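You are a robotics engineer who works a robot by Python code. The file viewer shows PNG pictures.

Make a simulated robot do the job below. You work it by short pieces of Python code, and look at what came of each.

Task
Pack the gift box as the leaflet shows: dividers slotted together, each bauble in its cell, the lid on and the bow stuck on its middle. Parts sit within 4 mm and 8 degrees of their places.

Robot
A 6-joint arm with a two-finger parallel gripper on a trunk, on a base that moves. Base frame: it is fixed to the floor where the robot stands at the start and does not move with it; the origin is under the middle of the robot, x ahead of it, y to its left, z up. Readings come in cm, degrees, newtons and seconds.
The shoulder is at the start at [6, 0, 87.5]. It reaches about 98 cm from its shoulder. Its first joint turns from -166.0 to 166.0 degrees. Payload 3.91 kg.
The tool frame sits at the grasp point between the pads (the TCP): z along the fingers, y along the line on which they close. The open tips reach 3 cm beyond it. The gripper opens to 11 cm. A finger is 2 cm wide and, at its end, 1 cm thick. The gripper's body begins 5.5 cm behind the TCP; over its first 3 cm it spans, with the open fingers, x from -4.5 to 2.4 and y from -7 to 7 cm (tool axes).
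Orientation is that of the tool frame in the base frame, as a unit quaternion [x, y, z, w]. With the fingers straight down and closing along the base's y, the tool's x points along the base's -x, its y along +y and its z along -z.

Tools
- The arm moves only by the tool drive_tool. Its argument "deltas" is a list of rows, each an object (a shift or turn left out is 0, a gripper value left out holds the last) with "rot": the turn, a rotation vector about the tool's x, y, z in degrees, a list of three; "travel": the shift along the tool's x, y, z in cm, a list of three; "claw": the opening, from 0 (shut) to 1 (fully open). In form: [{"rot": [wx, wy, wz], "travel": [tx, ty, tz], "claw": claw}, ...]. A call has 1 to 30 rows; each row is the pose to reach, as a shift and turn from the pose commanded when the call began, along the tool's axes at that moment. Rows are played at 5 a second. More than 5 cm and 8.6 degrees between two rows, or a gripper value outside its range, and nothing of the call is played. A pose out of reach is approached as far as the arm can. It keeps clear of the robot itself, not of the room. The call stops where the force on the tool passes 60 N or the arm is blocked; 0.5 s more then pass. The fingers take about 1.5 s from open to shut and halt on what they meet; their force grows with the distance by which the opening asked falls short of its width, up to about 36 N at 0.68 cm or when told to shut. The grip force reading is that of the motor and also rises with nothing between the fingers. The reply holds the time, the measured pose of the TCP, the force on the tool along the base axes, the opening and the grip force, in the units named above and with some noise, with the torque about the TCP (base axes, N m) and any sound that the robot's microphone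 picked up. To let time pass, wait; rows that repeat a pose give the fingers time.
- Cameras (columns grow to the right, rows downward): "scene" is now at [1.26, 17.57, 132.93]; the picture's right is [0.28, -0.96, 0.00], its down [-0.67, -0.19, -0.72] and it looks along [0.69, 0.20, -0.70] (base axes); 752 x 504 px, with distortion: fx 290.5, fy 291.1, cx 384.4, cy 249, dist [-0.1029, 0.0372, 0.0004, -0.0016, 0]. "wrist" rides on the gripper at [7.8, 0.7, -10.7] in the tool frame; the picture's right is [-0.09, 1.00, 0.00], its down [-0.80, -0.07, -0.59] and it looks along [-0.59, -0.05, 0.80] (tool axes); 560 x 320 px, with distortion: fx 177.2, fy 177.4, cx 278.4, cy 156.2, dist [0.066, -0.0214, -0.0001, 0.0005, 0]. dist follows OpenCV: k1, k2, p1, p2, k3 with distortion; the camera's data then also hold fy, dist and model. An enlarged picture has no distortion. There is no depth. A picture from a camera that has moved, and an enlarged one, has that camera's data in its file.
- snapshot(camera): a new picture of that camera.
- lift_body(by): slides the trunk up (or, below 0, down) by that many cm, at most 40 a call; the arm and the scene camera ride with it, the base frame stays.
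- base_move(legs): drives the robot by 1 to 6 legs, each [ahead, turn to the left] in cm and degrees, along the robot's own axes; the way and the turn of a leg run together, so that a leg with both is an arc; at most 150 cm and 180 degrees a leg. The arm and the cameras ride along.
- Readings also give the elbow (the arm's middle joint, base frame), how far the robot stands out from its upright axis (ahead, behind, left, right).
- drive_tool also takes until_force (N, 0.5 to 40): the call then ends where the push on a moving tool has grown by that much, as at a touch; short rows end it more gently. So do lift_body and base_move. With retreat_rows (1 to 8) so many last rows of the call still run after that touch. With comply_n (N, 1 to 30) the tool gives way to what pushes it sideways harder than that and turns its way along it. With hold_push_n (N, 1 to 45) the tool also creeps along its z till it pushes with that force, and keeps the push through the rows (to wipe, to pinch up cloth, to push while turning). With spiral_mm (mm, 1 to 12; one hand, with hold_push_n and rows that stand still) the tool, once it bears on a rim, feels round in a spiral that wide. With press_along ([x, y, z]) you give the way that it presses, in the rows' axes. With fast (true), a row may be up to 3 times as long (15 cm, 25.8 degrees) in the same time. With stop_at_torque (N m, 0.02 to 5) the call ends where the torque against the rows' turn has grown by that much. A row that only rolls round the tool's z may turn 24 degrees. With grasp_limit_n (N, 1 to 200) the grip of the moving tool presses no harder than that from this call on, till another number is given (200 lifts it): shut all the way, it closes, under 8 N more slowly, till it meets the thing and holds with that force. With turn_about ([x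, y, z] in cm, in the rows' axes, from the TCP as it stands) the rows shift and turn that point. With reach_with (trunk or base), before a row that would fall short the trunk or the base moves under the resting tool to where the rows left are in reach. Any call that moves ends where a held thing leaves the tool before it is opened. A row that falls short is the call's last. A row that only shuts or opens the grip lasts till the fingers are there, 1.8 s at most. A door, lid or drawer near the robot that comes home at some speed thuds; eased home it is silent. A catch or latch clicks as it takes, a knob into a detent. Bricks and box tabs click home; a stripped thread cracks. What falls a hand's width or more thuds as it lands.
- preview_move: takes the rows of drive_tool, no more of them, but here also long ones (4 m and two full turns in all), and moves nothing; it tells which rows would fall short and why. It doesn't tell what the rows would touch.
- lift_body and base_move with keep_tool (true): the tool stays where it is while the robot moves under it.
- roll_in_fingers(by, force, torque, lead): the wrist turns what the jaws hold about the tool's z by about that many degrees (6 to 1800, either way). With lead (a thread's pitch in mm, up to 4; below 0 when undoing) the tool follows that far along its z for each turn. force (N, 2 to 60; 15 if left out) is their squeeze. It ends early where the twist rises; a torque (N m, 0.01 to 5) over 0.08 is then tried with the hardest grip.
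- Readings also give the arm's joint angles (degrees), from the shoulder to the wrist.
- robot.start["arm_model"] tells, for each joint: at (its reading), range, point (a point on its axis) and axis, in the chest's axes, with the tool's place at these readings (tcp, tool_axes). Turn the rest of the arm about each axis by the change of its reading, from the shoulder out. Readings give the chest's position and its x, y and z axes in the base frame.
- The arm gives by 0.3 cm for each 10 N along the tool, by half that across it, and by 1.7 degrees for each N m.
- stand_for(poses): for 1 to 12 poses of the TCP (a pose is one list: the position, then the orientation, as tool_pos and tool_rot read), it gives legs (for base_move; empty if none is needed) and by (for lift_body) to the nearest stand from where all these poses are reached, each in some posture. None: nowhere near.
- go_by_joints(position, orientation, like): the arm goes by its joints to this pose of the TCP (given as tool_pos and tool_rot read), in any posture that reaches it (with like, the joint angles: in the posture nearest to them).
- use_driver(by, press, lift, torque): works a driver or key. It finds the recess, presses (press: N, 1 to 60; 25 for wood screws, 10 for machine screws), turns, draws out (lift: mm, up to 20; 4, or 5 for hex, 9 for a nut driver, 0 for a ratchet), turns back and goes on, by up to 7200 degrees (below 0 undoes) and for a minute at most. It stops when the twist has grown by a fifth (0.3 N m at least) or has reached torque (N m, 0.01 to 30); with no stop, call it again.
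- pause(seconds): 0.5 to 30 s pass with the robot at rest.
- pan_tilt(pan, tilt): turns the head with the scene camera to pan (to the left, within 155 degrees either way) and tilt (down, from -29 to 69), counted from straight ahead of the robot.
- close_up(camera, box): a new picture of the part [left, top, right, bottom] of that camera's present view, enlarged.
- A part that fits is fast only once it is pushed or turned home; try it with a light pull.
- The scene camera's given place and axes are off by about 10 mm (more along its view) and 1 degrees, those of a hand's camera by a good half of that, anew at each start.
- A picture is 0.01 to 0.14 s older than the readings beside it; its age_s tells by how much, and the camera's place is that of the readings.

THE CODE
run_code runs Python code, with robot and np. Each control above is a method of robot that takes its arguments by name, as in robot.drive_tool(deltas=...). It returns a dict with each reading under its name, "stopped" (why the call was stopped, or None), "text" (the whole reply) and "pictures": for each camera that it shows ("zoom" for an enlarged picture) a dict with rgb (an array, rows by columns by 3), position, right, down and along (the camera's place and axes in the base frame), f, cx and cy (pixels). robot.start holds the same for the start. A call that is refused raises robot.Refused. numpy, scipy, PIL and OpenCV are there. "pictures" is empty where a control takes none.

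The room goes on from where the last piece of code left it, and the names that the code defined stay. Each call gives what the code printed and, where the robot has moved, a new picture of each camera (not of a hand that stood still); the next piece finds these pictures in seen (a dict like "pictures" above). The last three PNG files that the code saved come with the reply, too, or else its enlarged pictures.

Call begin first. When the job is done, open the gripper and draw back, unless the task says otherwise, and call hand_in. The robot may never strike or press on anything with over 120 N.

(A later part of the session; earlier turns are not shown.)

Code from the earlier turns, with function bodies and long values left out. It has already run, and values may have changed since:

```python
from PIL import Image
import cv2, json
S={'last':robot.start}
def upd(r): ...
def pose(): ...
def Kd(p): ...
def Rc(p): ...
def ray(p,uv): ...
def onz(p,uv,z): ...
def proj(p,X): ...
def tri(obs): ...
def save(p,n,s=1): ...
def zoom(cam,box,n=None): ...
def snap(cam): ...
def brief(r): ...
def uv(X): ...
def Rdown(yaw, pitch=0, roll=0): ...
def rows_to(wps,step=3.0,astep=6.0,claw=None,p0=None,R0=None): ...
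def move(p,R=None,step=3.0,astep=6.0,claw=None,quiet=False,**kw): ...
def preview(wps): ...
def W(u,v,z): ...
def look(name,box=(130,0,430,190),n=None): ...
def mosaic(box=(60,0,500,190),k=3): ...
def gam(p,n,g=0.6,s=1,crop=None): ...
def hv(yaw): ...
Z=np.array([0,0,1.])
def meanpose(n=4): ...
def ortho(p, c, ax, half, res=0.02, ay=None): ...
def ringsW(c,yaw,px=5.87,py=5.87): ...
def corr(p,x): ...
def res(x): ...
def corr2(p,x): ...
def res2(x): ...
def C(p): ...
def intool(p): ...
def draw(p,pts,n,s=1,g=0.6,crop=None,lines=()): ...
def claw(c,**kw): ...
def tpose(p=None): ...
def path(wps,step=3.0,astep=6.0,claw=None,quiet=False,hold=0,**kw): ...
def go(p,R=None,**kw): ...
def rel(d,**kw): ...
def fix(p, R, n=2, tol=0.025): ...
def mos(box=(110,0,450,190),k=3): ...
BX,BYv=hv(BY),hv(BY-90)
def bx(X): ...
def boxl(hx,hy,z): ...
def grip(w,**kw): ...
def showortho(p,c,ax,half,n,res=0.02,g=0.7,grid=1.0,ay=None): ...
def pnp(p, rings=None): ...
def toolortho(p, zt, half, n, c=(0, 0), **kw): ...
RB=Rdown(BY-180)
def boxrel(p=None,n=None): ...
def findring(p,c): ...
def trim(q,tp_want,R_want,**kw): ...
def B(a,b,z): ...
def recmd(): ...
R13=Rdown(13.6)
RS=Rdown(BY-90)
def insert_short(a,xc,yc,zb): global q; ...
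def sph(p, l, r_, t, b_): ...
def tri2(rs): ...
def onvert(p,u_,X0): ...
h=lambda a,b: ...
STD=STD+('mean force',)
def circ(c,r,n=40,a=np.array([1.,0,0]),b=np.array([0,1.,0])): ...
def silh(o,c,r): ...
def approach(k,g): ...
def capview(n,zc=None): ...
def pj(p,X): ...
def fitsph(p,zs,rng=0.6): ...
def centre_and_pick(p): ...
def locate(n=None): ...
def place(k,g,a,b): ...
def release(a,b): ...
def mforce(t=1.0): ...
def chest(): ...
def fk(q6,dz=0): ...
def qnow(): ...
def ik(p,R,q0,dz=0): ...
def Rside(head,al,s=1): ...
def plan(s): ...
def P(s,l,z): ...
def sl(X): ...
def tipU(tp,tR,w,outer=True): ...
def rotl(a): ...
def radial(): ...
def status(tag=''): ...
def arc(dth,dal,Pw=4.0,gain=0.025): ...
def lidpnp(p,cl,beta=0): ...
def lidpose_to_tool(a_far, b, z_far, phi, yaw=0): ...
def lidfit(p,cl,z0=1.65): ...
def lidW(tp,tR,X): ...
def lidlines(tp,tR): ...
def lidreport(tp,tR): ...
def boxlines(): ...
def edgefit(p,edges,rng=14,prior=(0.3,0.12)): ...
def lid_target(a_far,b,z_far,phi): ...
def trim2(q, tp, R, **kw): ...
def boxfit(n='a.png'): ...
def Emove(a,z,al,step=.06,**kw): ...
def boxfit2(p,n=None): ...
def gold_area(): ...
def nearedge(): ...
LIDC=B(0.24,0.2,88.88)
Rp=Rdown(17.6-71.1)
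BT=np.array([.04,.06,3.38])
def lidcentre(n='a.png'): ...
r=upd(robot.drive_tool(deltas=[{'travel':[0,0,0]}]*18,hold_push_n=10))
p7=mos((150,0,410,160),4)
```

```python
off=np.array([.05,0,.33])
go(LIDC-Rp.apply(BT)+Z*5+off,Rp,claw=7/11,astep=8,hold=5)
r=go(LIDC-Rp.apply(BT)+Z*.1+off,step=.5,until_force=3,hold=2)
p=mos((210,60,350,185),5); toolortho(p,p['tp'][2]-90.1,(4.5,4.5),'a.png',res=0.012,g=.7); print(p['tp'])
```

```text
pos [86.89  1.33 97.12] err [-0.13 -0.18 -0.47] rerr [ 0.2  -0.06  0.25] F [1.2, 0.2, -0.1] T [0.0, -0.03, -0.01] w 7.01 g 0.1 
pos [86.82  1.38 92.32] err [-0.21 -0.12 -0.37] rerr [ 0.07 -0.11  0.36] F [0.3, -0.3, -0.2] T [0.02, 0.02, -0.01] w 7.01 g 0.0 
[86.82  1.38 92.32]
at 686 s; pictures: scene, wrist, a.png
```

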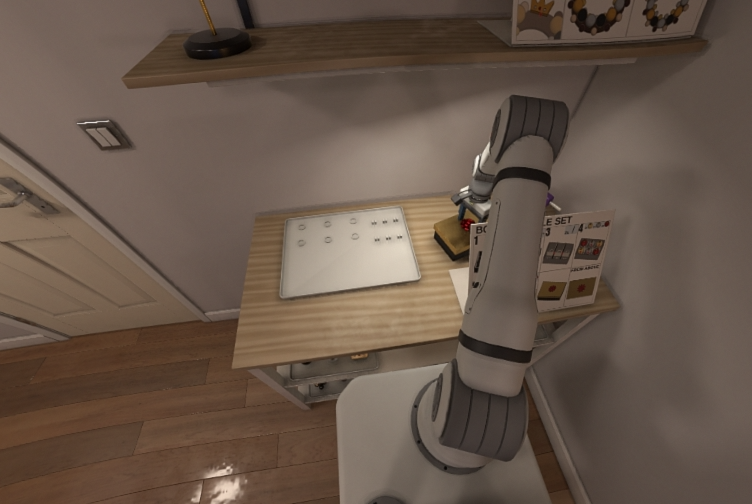

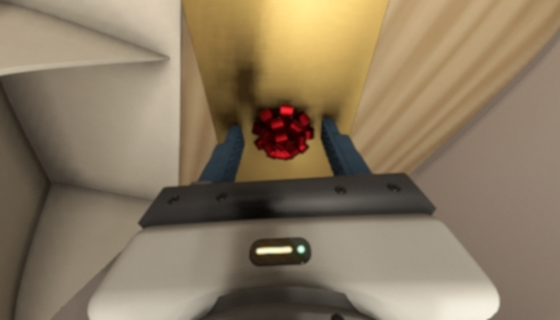

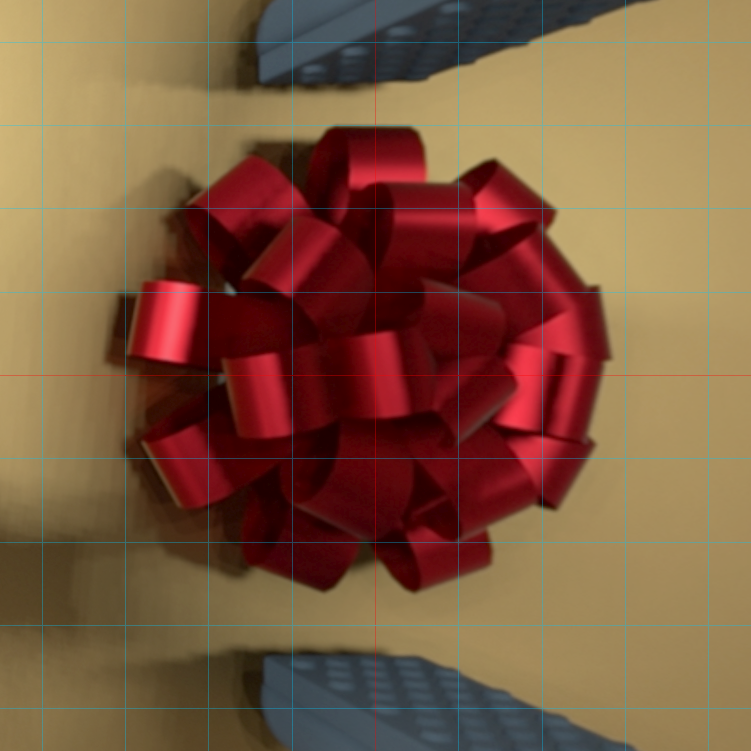

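```python
rel(Rp.apply([.03,.13,0]),hold=1,quiet=True)
grip(0,grasp_limit_n=7)
def avgz(box,n=3): return np.mean([zoom('scene',box)['rgb'].astype(float) for i in range(n)],0)
bxx=[428,215,478,262]
zA=avgz(bxx); FA=mforce(2.0)
r=rel(Z*.35,step=.035,until_force=4,hold=1)
FB=mforce(2.0); zB=avgz(bxx); print('pull force',FB-FA)
r=rel(Z*-.6,step=.035,until_force=2.5)
grip(7.0); zC=avgz(bxx)
g=lambda a:(255*(a/255.)**.6)
Image.fromarray(np.hstack([np.clip(128+3*(g(zB)-g(zA)),0,255),np.clip(128+3*(g(zC)-g(zA)),0,255)]).astype(np.uint8)).save('a.png')
Image.fromarray(np.hstack([g(zA),g(zB)]).astype(np.uint8)).save('b.png')
```

```text
grip w 5.51 g 8.5 F [0.2, -0.6, 0.3] T [0.01, 0.01, 0.03] []
pos [87.    1.55 92.6 ] err [-0.11 -0.05 -0.44] rerr [ 0.18 -0.07  0.31] F [0.4, 0.2, -0.7] T [0.01, 0.02, -0.01] w 5.51 g 9.3 
pull force [ 0.49 -0.21 -0.06]
  >> ["stopped in row 16: the force on the tool changed by as much as was asked; the commanded pose now lies on the row's line, as far along as the tool got"]
pos [87.04  1.47 92.17] err [0. 0. 0.] rerr [0. 0. 0.] F [-1.0, 0.0, 0.3] T [-0.01, -0.01, -0.02] w 5.51 g 8.7 STOP
grip w 6.99 g 0.1 F [-0.3, -0.2, 0.7] T [-0.02, 0.03, -0.01] []
at 700 s; pictures: scene, wrist, a.png, b.png
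```

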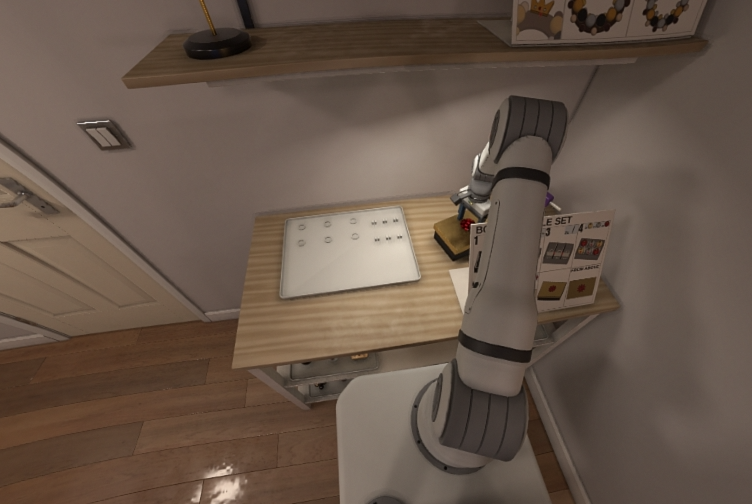

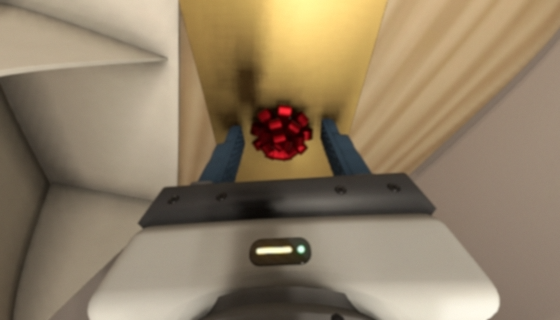

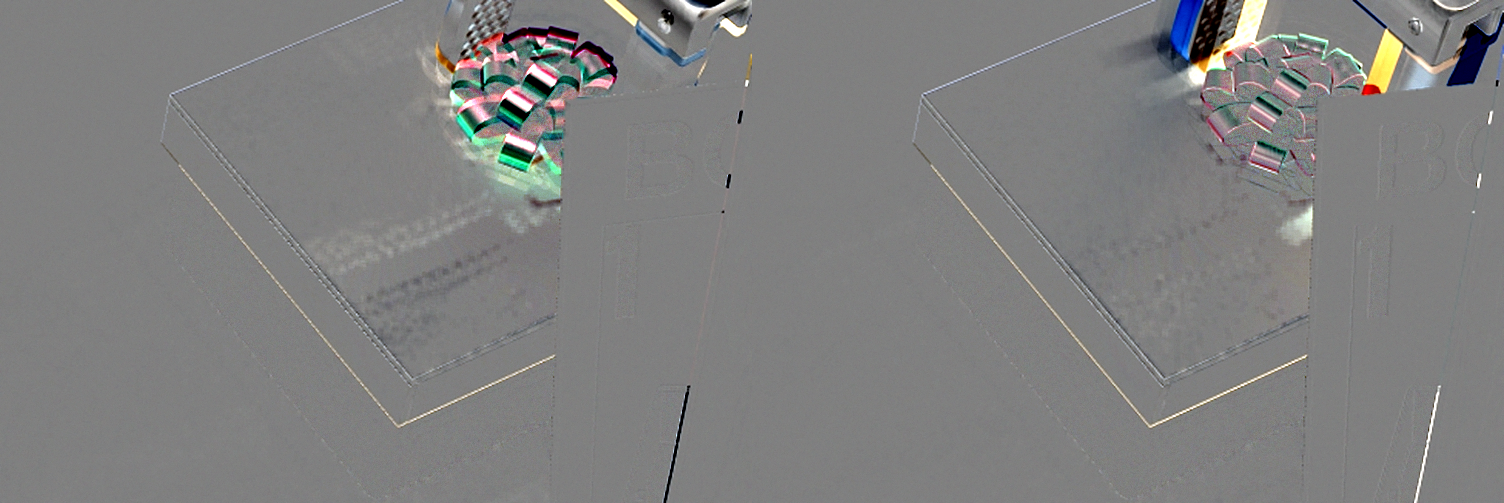

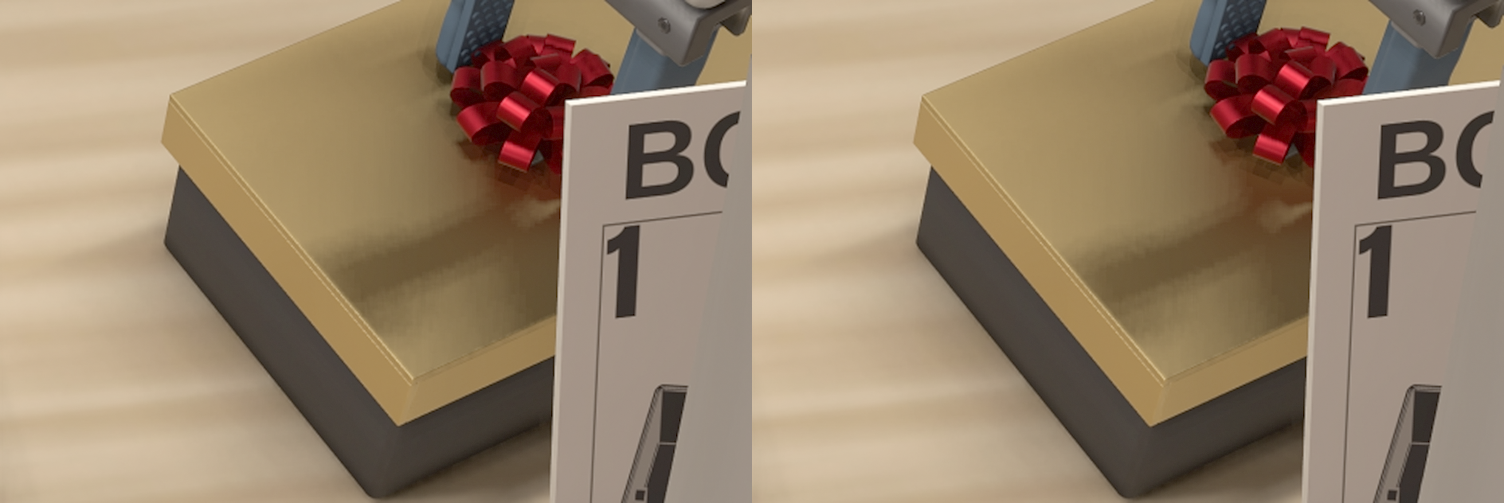

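```python
rel(Z*6,step=1.5,quiet=True)
go(W(85,22,99),R13,astep=8)
z=zoom('scene',[505,275,560,312]); gam(z,'a.png',g=.6)
r=upd(robot.pan_tilt(pan=-20,tilt=8)); sN=snap('scene'); save(sN,'b.png')
```

```text
pos [77.96 40.63 99.09] err [0.08 0.07 0.09] rerr [-0.3   0.06 -0.03] F [-0.4, -0.7, 0.3] T [-0.01, -0.04, 0.01] w 6.99 g 0.0
at 705 s; pictures: scene, wrist, a.png, b.png
```

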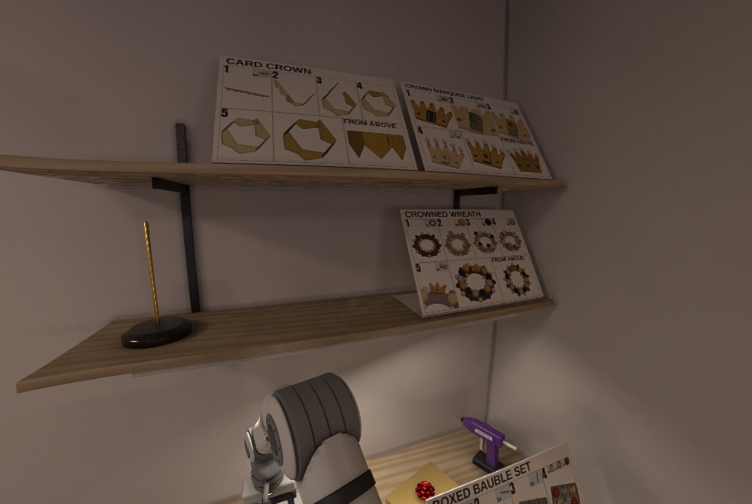

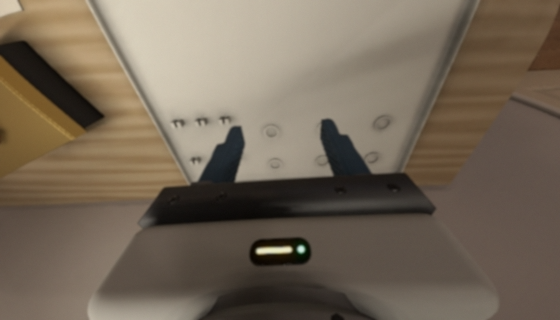

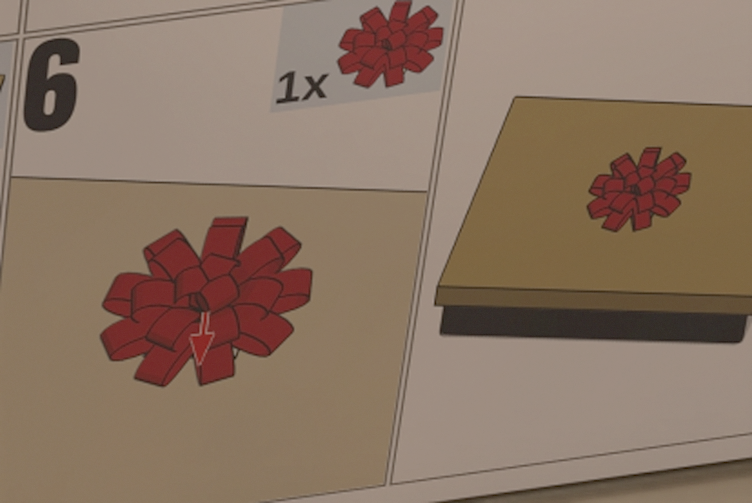

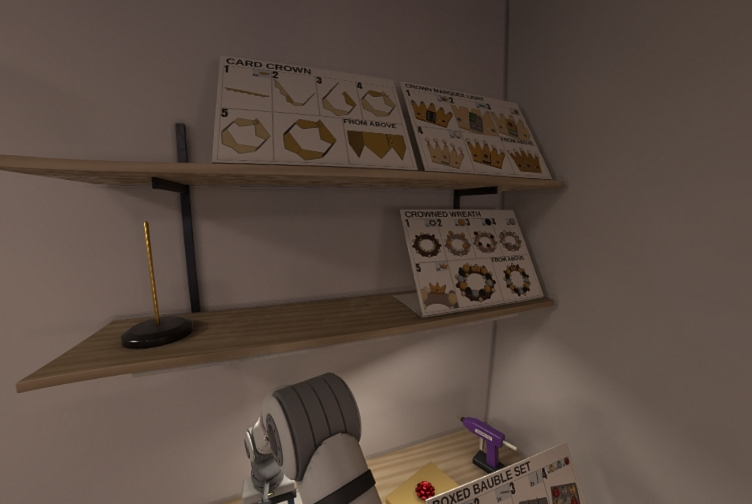

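```python
z=zoom('scene',[395,205,550,320]); gam(z,'a.png',g=.55,s=1.5)
z=zoom('scene',[395,78,555,182]); gam(z,'b.png',g=.55,s=1.5)
z=zoom('scene',[210,52,420,172]); gam(z,'c.png',g=.55,s=1.2)
r=upd(robot.pan_tilt(pan=-8,tilt=52))
```

```text
at 707 s; pictures: scene, wrist, a.png, b.png, c.png
```

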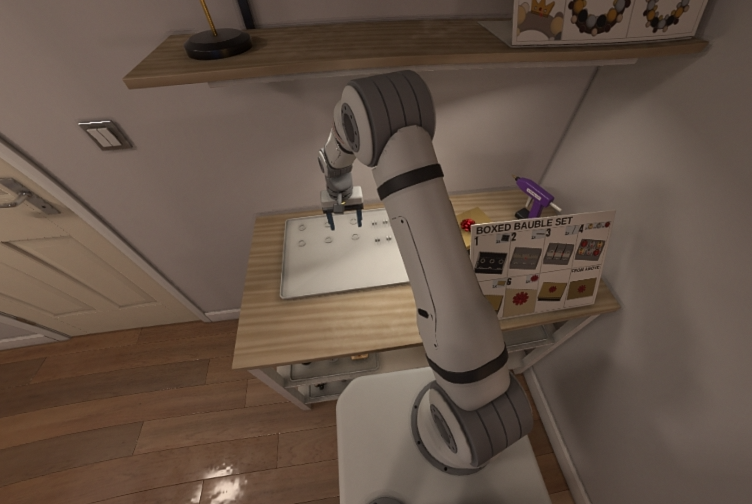

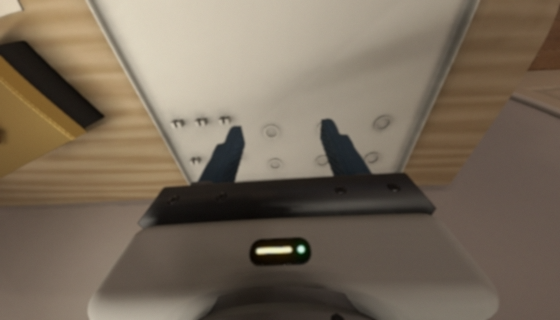

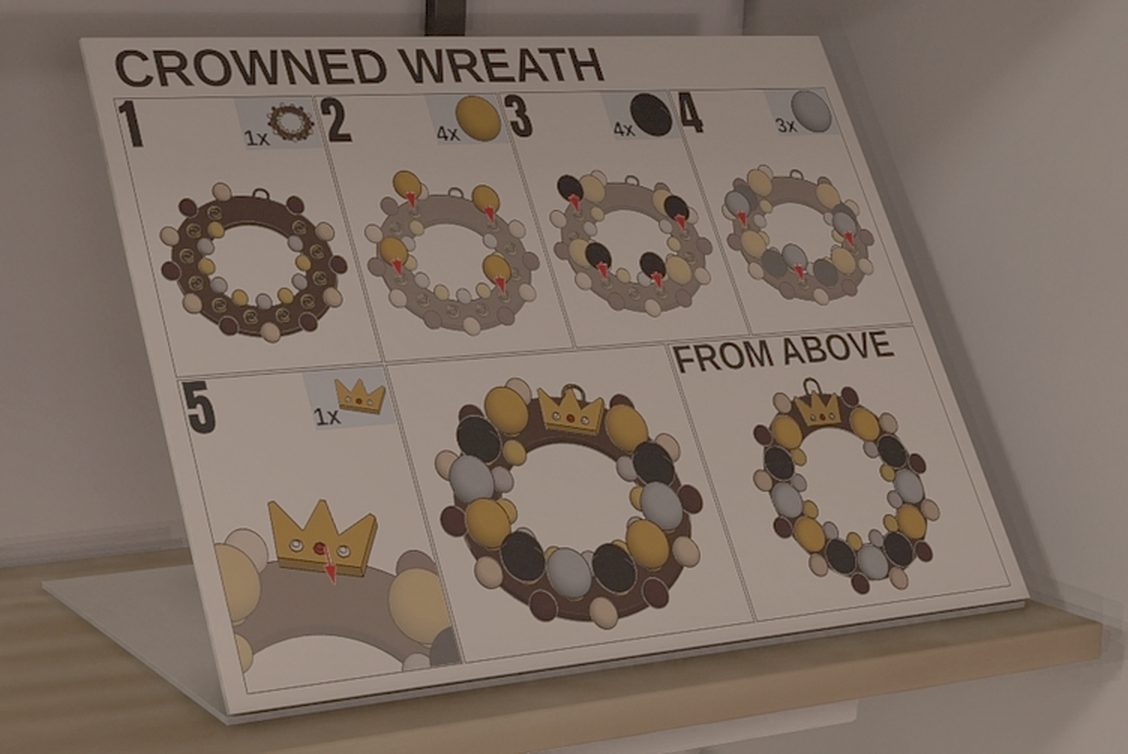

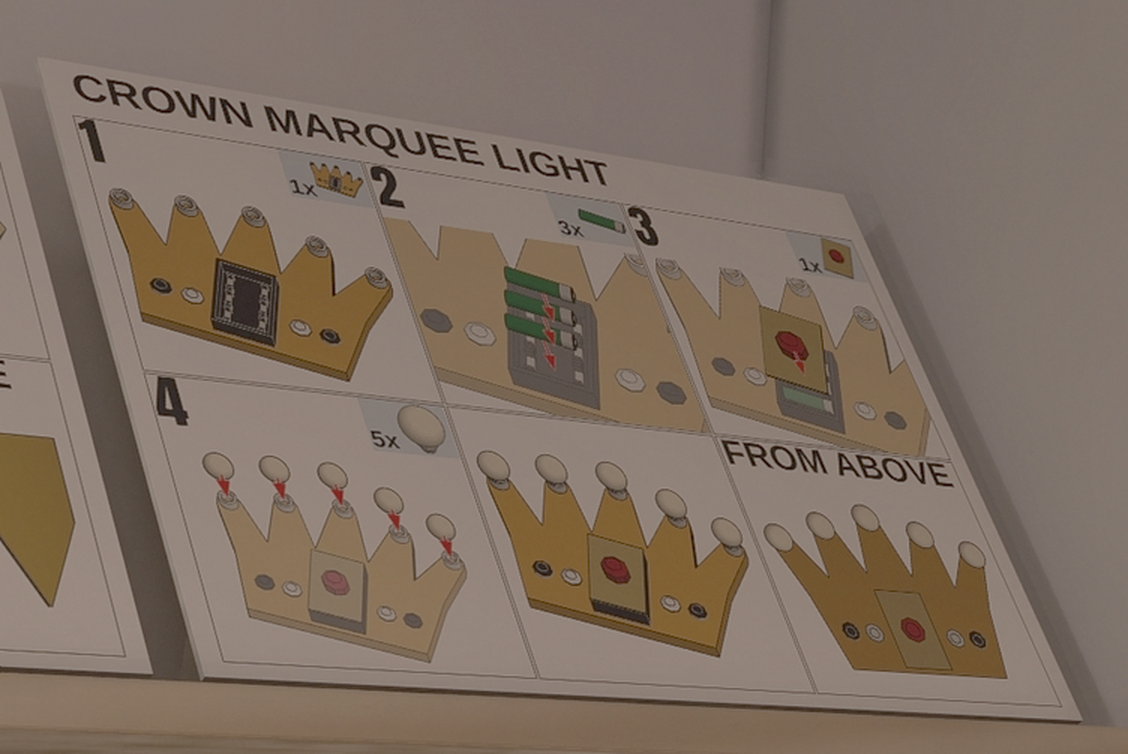

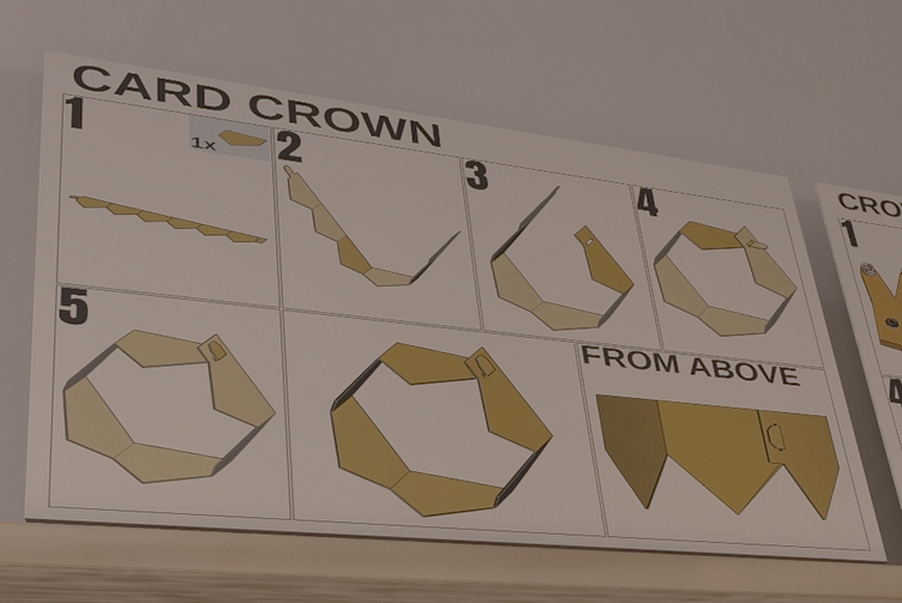

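```python
path([(W(87,3,100),RS),(LIDC+BYv*3.5+Z*14,RS)],astep=8,hold=2)
def bowcheck(n='a.png',n2='b.png'):
    p=mos((150,0,410,160),4)
    im,gx,gy=ortho(p,LIDC+Z*1.25,BX,4,0.01); red=(im[...,0].astype(int)>im[...,1].astype(int)*2.2+8)
    cs,_=cv2.findContours(cv2.morphologyEx(red.astype(np.uint8),cv2.MORPH_OPEN,np.ones((5,5))),cv2.RETR_EXTERNAL,cv2.CHAIN_APPROX_NONE)
    (cx,cy),rr=cv2.minEnclosingCircle(max(cs,key=len)); bw=np.array([(cx-400)*.01,(cy-400)*.01])
    im,gx,gy=ortho(p,LIDC,BX,(10.5,7.5),0.01); g=im.astype(float); ch=cv2.GaussianBlur(g[...,1]-g[...,2],(0,0),2)
    px=np.abs(np.gradient(ch[500:1000].mean(0))); py=np.abs(np.gradient(ch[:,300:1800].mean(1)))
    a0,a1=gx[60+px[60:170].argmax()],gx[1930+px[1930:2040].argmax()]; b0,b1=-gy[60+py[60:160].argmax()],-gy[1340+py[1340:1440].argmax()]
    print('lid edges a',round(a0,2),round(a1,2),'b',round(b0,2),round(b1,2),'bow',bw,'r %.2f'%(rr*.01),'bow - lid centre',bw-[(a0+a1)/2,(b0+b1)/2])
    showortho(p,LIDC,BX,(10.5,7.5),n,res=0.02,g=.8); return bw
bw=bowcheck()
```

```text
pos [ 89.92   3.4  102.85] err [-0.03 -0.04 -0.03] rerr [ 0.08  0.35 -0.36] F [-0.2, 0.4, -0.2] T [0.03, 0.0, 0.01] w 6.99 g 0.1 
lid edges a -9.46 9.33 b -6.48 6.4 bow [-0.03 -0.1 ] r 2.79 bow - lid centre [ 0.04 -0.06]
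at 711 s; pictures: scene, wrist, a.png
```

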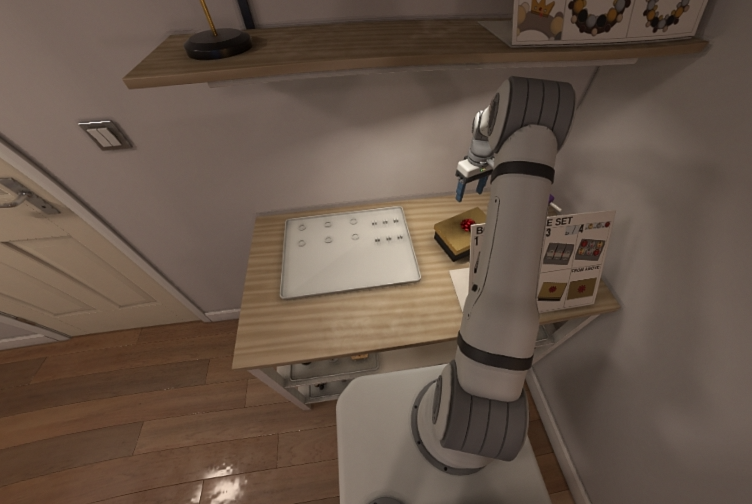

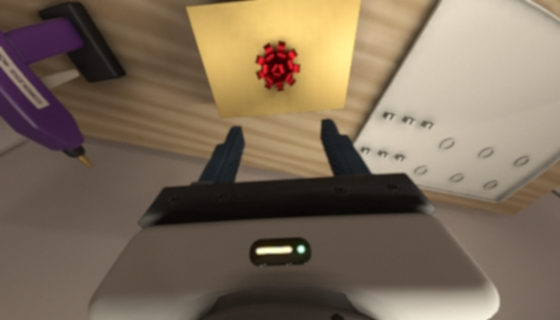

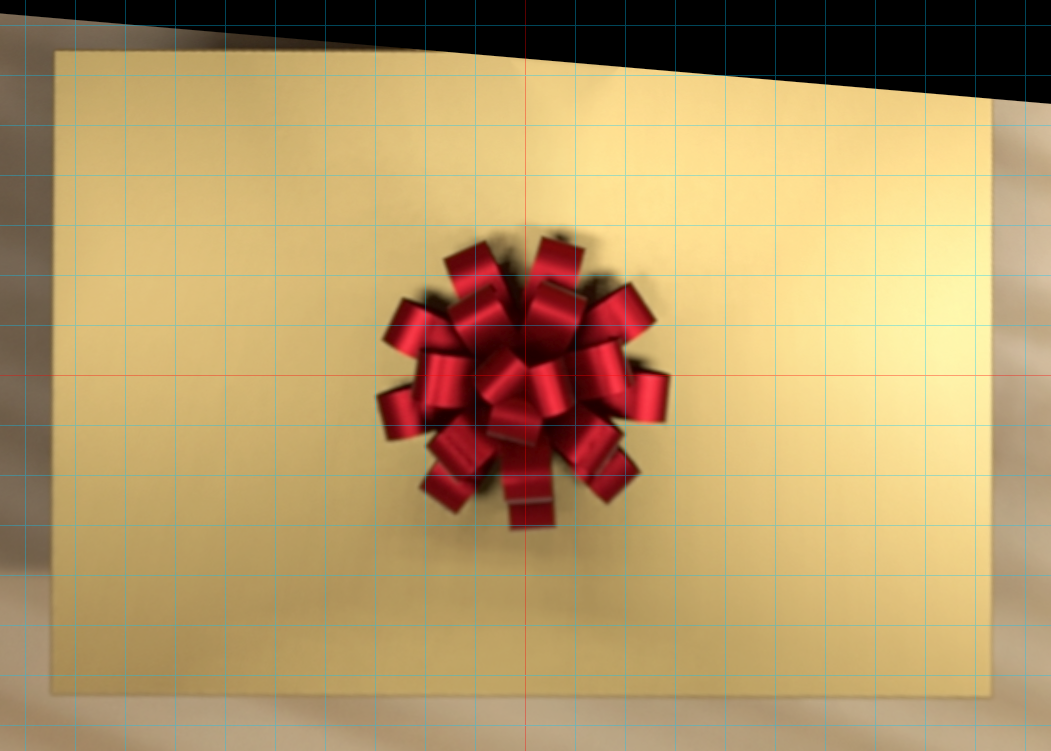

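```python
go(LIDC+Z*8,RB,claw=0,astep=8,hold=6,grasp_limit_n=20)
r=go(LIDC+Z*5.2,step=.08,until_force=2)
print('top',tpose()[0][2]-3)
r=upd(robot.drive_tool(deltas=[{'travel':[0,0,0]}]*28,hold_push_n=15)); print([l for l in r['text'].split('\n') if l.split(':')[0] not in STD],r['mean force'],tpose()[0]); S['cmd']=tpose()
rel(Z*2,step=.4,quiet=True); recmd()
go(LIDC-BX*4.6+Z*7.5,hold=1); go(LIDC-BX*4.6+Z*3.5,step=.6,until_force=3,hold=2)
go(LIDC-BX*4.15+Z*3.5,step=.1,hold=2)
def shift(A,B_,roi):
    x0,y0,x1,y1=roi; a=A[y0:y1,x0:x1].mean(2).astype(np.float32); b=B_[y0:y1,x0:x1].mean(2).astype(np.float32)
    a=cv2.GaussianBlur(a,(0,0),1.2);b=cv2.GaussianBlur(b,(0,0),1.2)
    return cv2.findTransformECC(a,b,np.eye(2,3,dtype=np.float32),cv2.MOTION_TRANSLATION,(3,100,1e-6))[1][:,2]
ROI={'lid':(140,70,215,150),'box':(145,215,215,285),'bow':(455,75,555,165),'leaf':(590,110,700,330)}
zA=avgz(bxx); F0=mforce(1.5)
for i in range(7):
    rel(BX*.08,step=.02,quiet=True); F=mforce(.8)-F0; zB=avgz(bxx,2); sh={k:shift(zA,zB,v) for k,v in ROI.items()}
    print(round(float((tpose()[0]-LIDC)@BX),2),'F %.2f'%(F@BX),sh)
    if np.linalg.norm(sh['bow'])>1.8 or F@BX<-2.5: break
Image.fromarray(np.hstack([g(zB),np.clip(128+3*(g(zB)-g(zA)),0,255)]).astype(np.uint8)).save('a.png')
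```

```text
pos [87.15  1.69 96.93] err [0.15 0.13 0.05] rerr [-0.08  0.16 -0.24] F [0.8, 1.3, -0.8] T [0.03, -0.02, 0.03] w 0.0 g 14.2 
  >> ["stopped in row 2: the force on the tool changed by as much as was asked; the commanded pose now lies on the row's line, as far along as the tool got"]
pos [87.07  1.59 94.52] err [0. 0. 0.] rerr [0. 0. 0.] F [-0.4, 0.6, 0.6] T [-0.03, 0.02, -0.01] w 0.0 g 14.1 STOP
top 91.5187273659669
[] [-0.83, 0.34, 14.47] [86.99  1.63 94.6 ]
pos [89.37 -2.41 96.38] err [-0.09 -0.09 -0.  ] rerr [0.02 0.09 0.01] F [0.5, -0.2, 1.0] T [-0.01, -0.03, -0.02] w 0.0 g 14.1 
pos [89.29 -2.33 92.26] err [-0.17 -0.01 -0.12] rerr [ 0.1   0.04 -0.08] F [-0.1, 0.6, 0.2] T [-0.04, -0.01, 0.02] w 0.0 g 14.3 
pos [89.32 -1.99 92.28] err [ 0.11 -0.05 -0.1 ] rerr [0.13 0.06 0.03] F [0.5, 0.0, -0.4] T [-0.02, 0.0, 0.02] w 0.0 g 14.2 
-4.25 F 0.17 {'lid': array([-0.1 ,  0.02], dtype=float32), 'box': array([-0.08,  0.01], dtype=float32), 'bow': array([-0.11, -0.01], dtype=float32), 'leaf': array([-0.16,  0.  ], dtype=float32)}
-3.98 F 0.03 {'lid': array([-0.11,  0.03], dtype=float32), 'box': array([-0.07,  0.02], dtype=float32), 'bow': array([-0.1 , -0.01], dtype=float32), 'leaf': array([-0.14,  0.02], dtype=float32)}
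-3.88 F 0.38 {'lid': array([-0.15,  0.08], dtype=float32), 'box': array([-0.09,  0.02], dtype=float32), 'bow': array([-0.13,  0.  ], dtype=float32), 'leaf': array([-0.14, -0.02], dtype=float32)}
-3.84 F -0.07 {'lid': array([-2.01,  0.6 ], dtype=float32), 'box': array([-0.14, -0.02], dtype=float32), 'bow': array([-2.02,  0.46], dtype=float32), 'leaf': array([-0.19,  0.01], dtype=float32)}
at 742 s; pictures: scene, wrist, a.png
```

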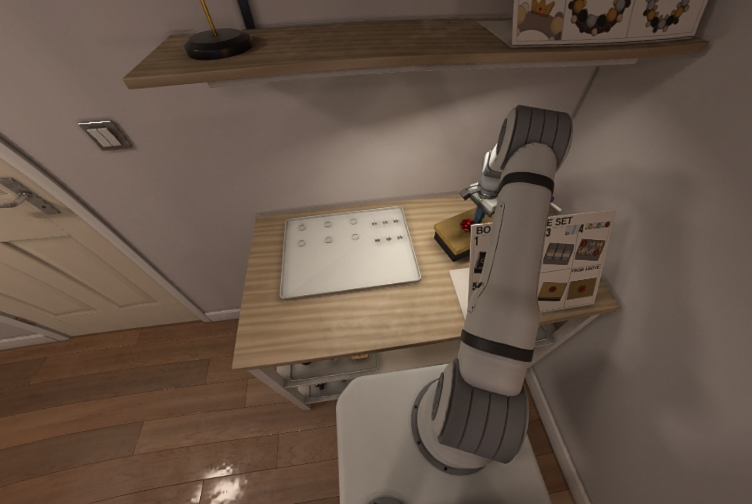

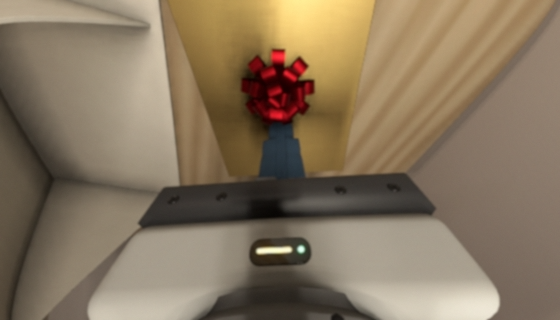

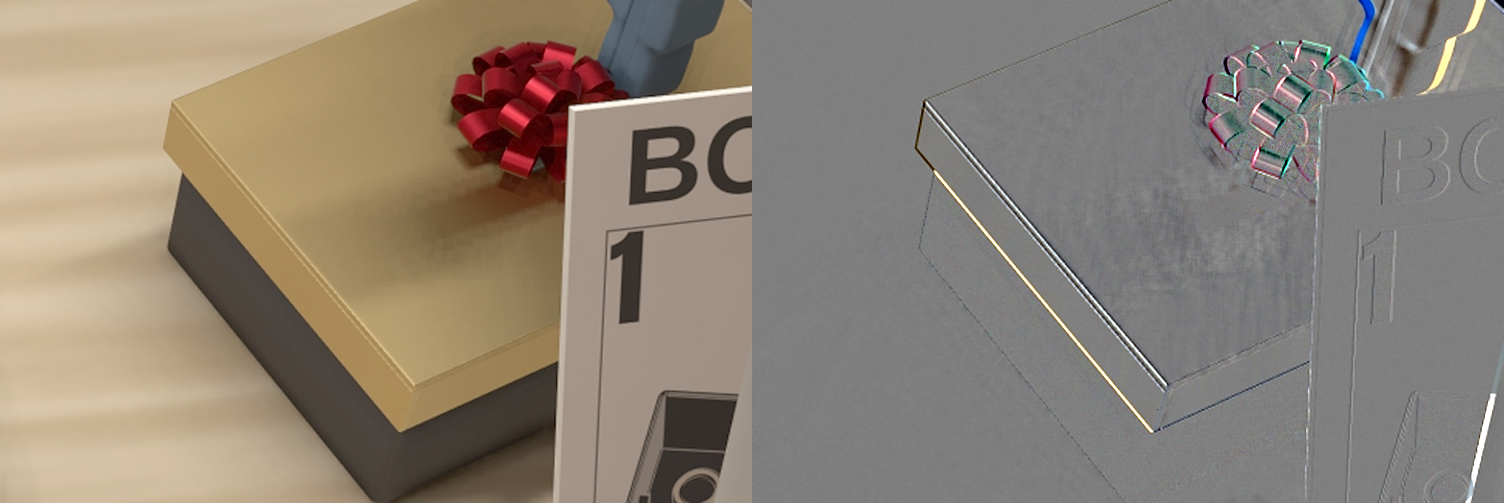

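```python
rel(-BX*.8,step=.2,quiet=True); rel(Z*4,step=1,quiet=True)
go(LIDC+BX*.05+Z*6.6,hold=1,quiet=True)
r=go(LIDC+BX*.05+Z*5.2,step=.06,until_force=2)
r=upd(robot.drive_tool(deltas=[{'travel':[0,0,0]}]*22,hold_push_n=15)); print([l for l in r['text'].split('\n') if l.split(':')[0] not in STD],r['mean force'],tpose()[0]); S['cmd']=tpose()
rel(Z*2.5,step=.4,quiet=True); recmd()
go(LIDC+BYv*2.5+Z*14,RS,claw=1,astep=8,hold=8)
bw=bowcheck()
go(W(86,6,100),R13,astep=8)
go(W(84,6,91),Rdown(-57.7,25),astep=6,step=1.5,hold=2)
p=mos((150,20,410,185),4); Image.fromarray(np.rot90((255*(p['rgb']/255.)**.6).astype(np.uint8),2)).save('b.png')
```

```text
>> ["stopped in row 17: the force on the tool changed by as much as was asked; the commanded pose now lies on the row's line, as far along as the tool got"]
pos [87.07  1.75 94.5 ] err [0. 0. 0.] rerr [0. 0. 0.] F [-0.6, 0.1, 0.8] T [0.02, 0.02, -0.02] w 0.0 g 14.2 STOP
[] [0.27, 0.29, 14.17] [86.91  1.65 94.6 ]
pos [ 89.01   2.84 102.92] err [-0.1  -0.06  0.04] rerr [-0.02 -0.04  0.05] F [-0.1, -1.1, -0.2] T [-0.01, 0.0, -0.01] w 10.98 g 0.1 
lid edges a -9.44 9.4 b -6.52 6.4 bow [ 0.02 -0.12] r 2.80 bow - lid centre [ 0.04 -0.06]
pos [82.38 25.08 99.98] err [-0.07 -0.12 -0.02] rerr [0.15 0.02 0.24] F [-0.8, -0.4, 0.2] T [-0.01, 0.01, -0.03] w 10.98 g 0.0 
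pos [80.49 24.65 91.03] err [-0.01 -0.1   0.03] rerr [ 0.19 -0.    0.05] F [-0.1, -0.1, -0.2] T [0.01, 0.0, 0.01] w 10.98 g 0.2
at 765 s; pictures: scene, wrist, a.png, b.png
```

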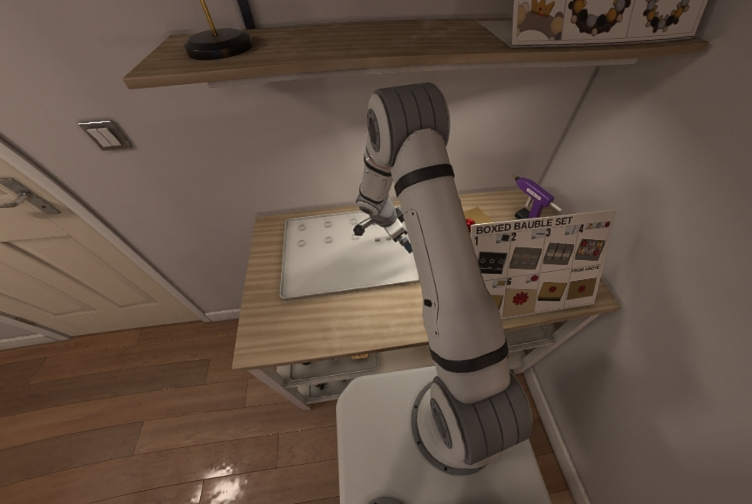

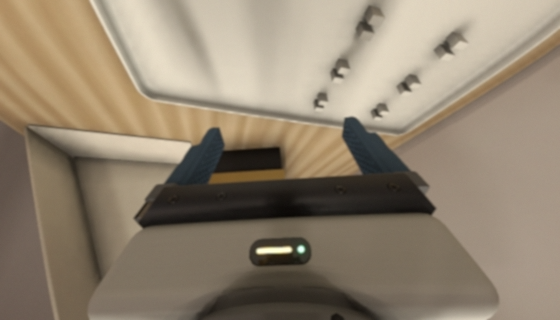

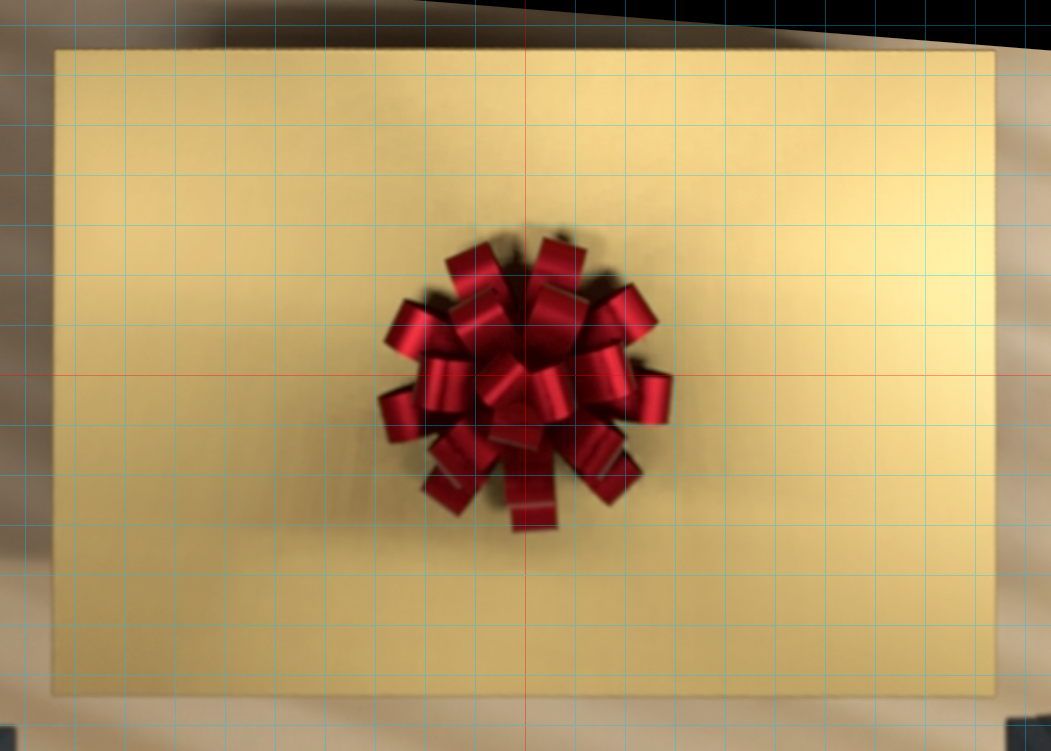

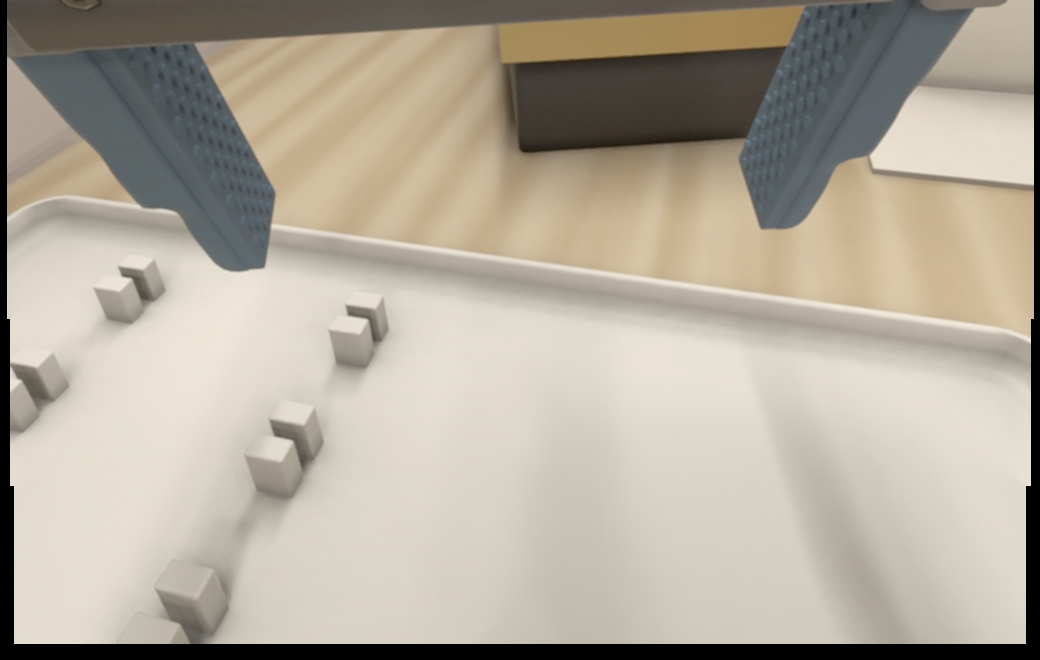

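```python
go(W(82,12,101),Rdown(-57.7,10),step=2,astep=4)
go(W(66,30,104),R13,astep=8,hold=2)
z=zoom('scene',[415,165,625,325],'a.png')
print(S['last']['width'],S['last']['contact_force'])
```

```text
pos [ 77.28  30.02 101.14] err [ 0.08 -0.12  0.14] rerr [0.14 0.26 0.26] F [-0.1, 0.2, -0.5] T [0.01, -0.02, -0.03] w 10.98 g 0.2 
pos [ 57.52  44.03 104.02] err [-0.04 -0.04  0.02] rerr [-0.02 -0.21  0.16] F [0.3, -0.5, -0.4] T [0.0, -0.02, 0.03] w 10.98 g 0.1 
10.98 [0.3, -0.5, -0.4]
at 769 s; pictures: scene, wrist, a.png
```

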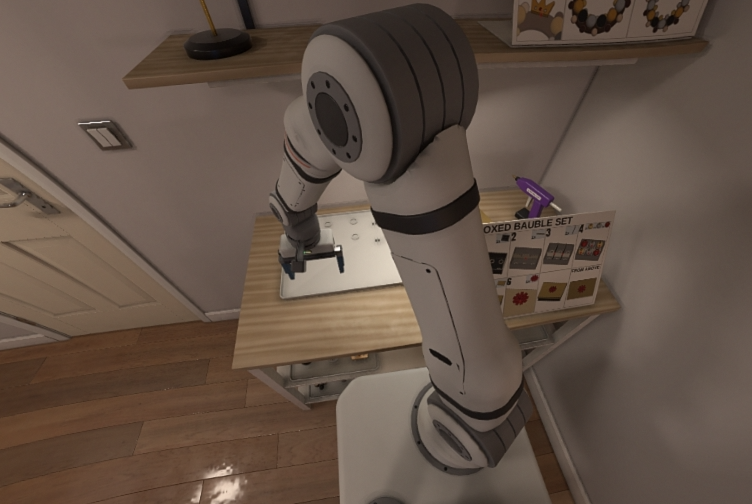

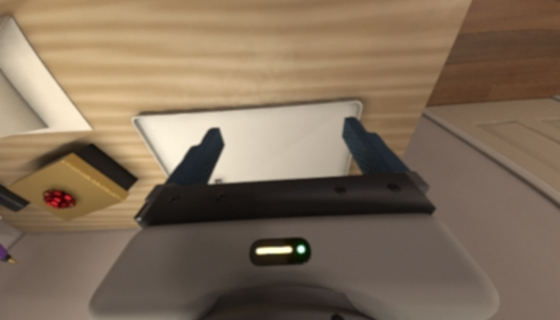

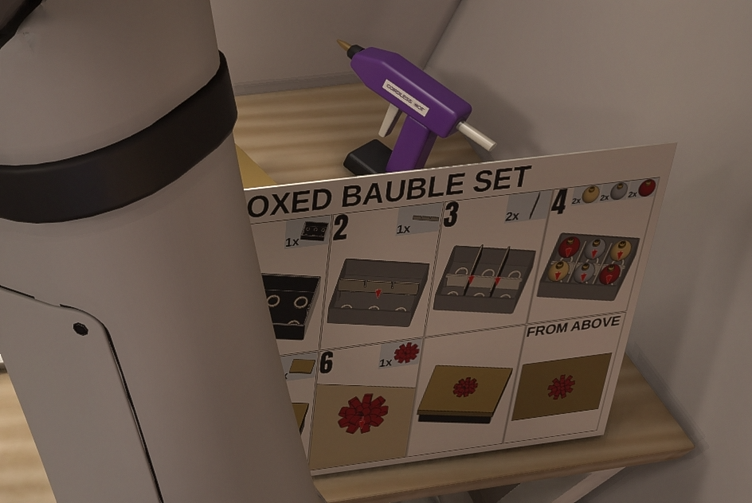

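Request:
hand_in()

```text
Handed in.
```

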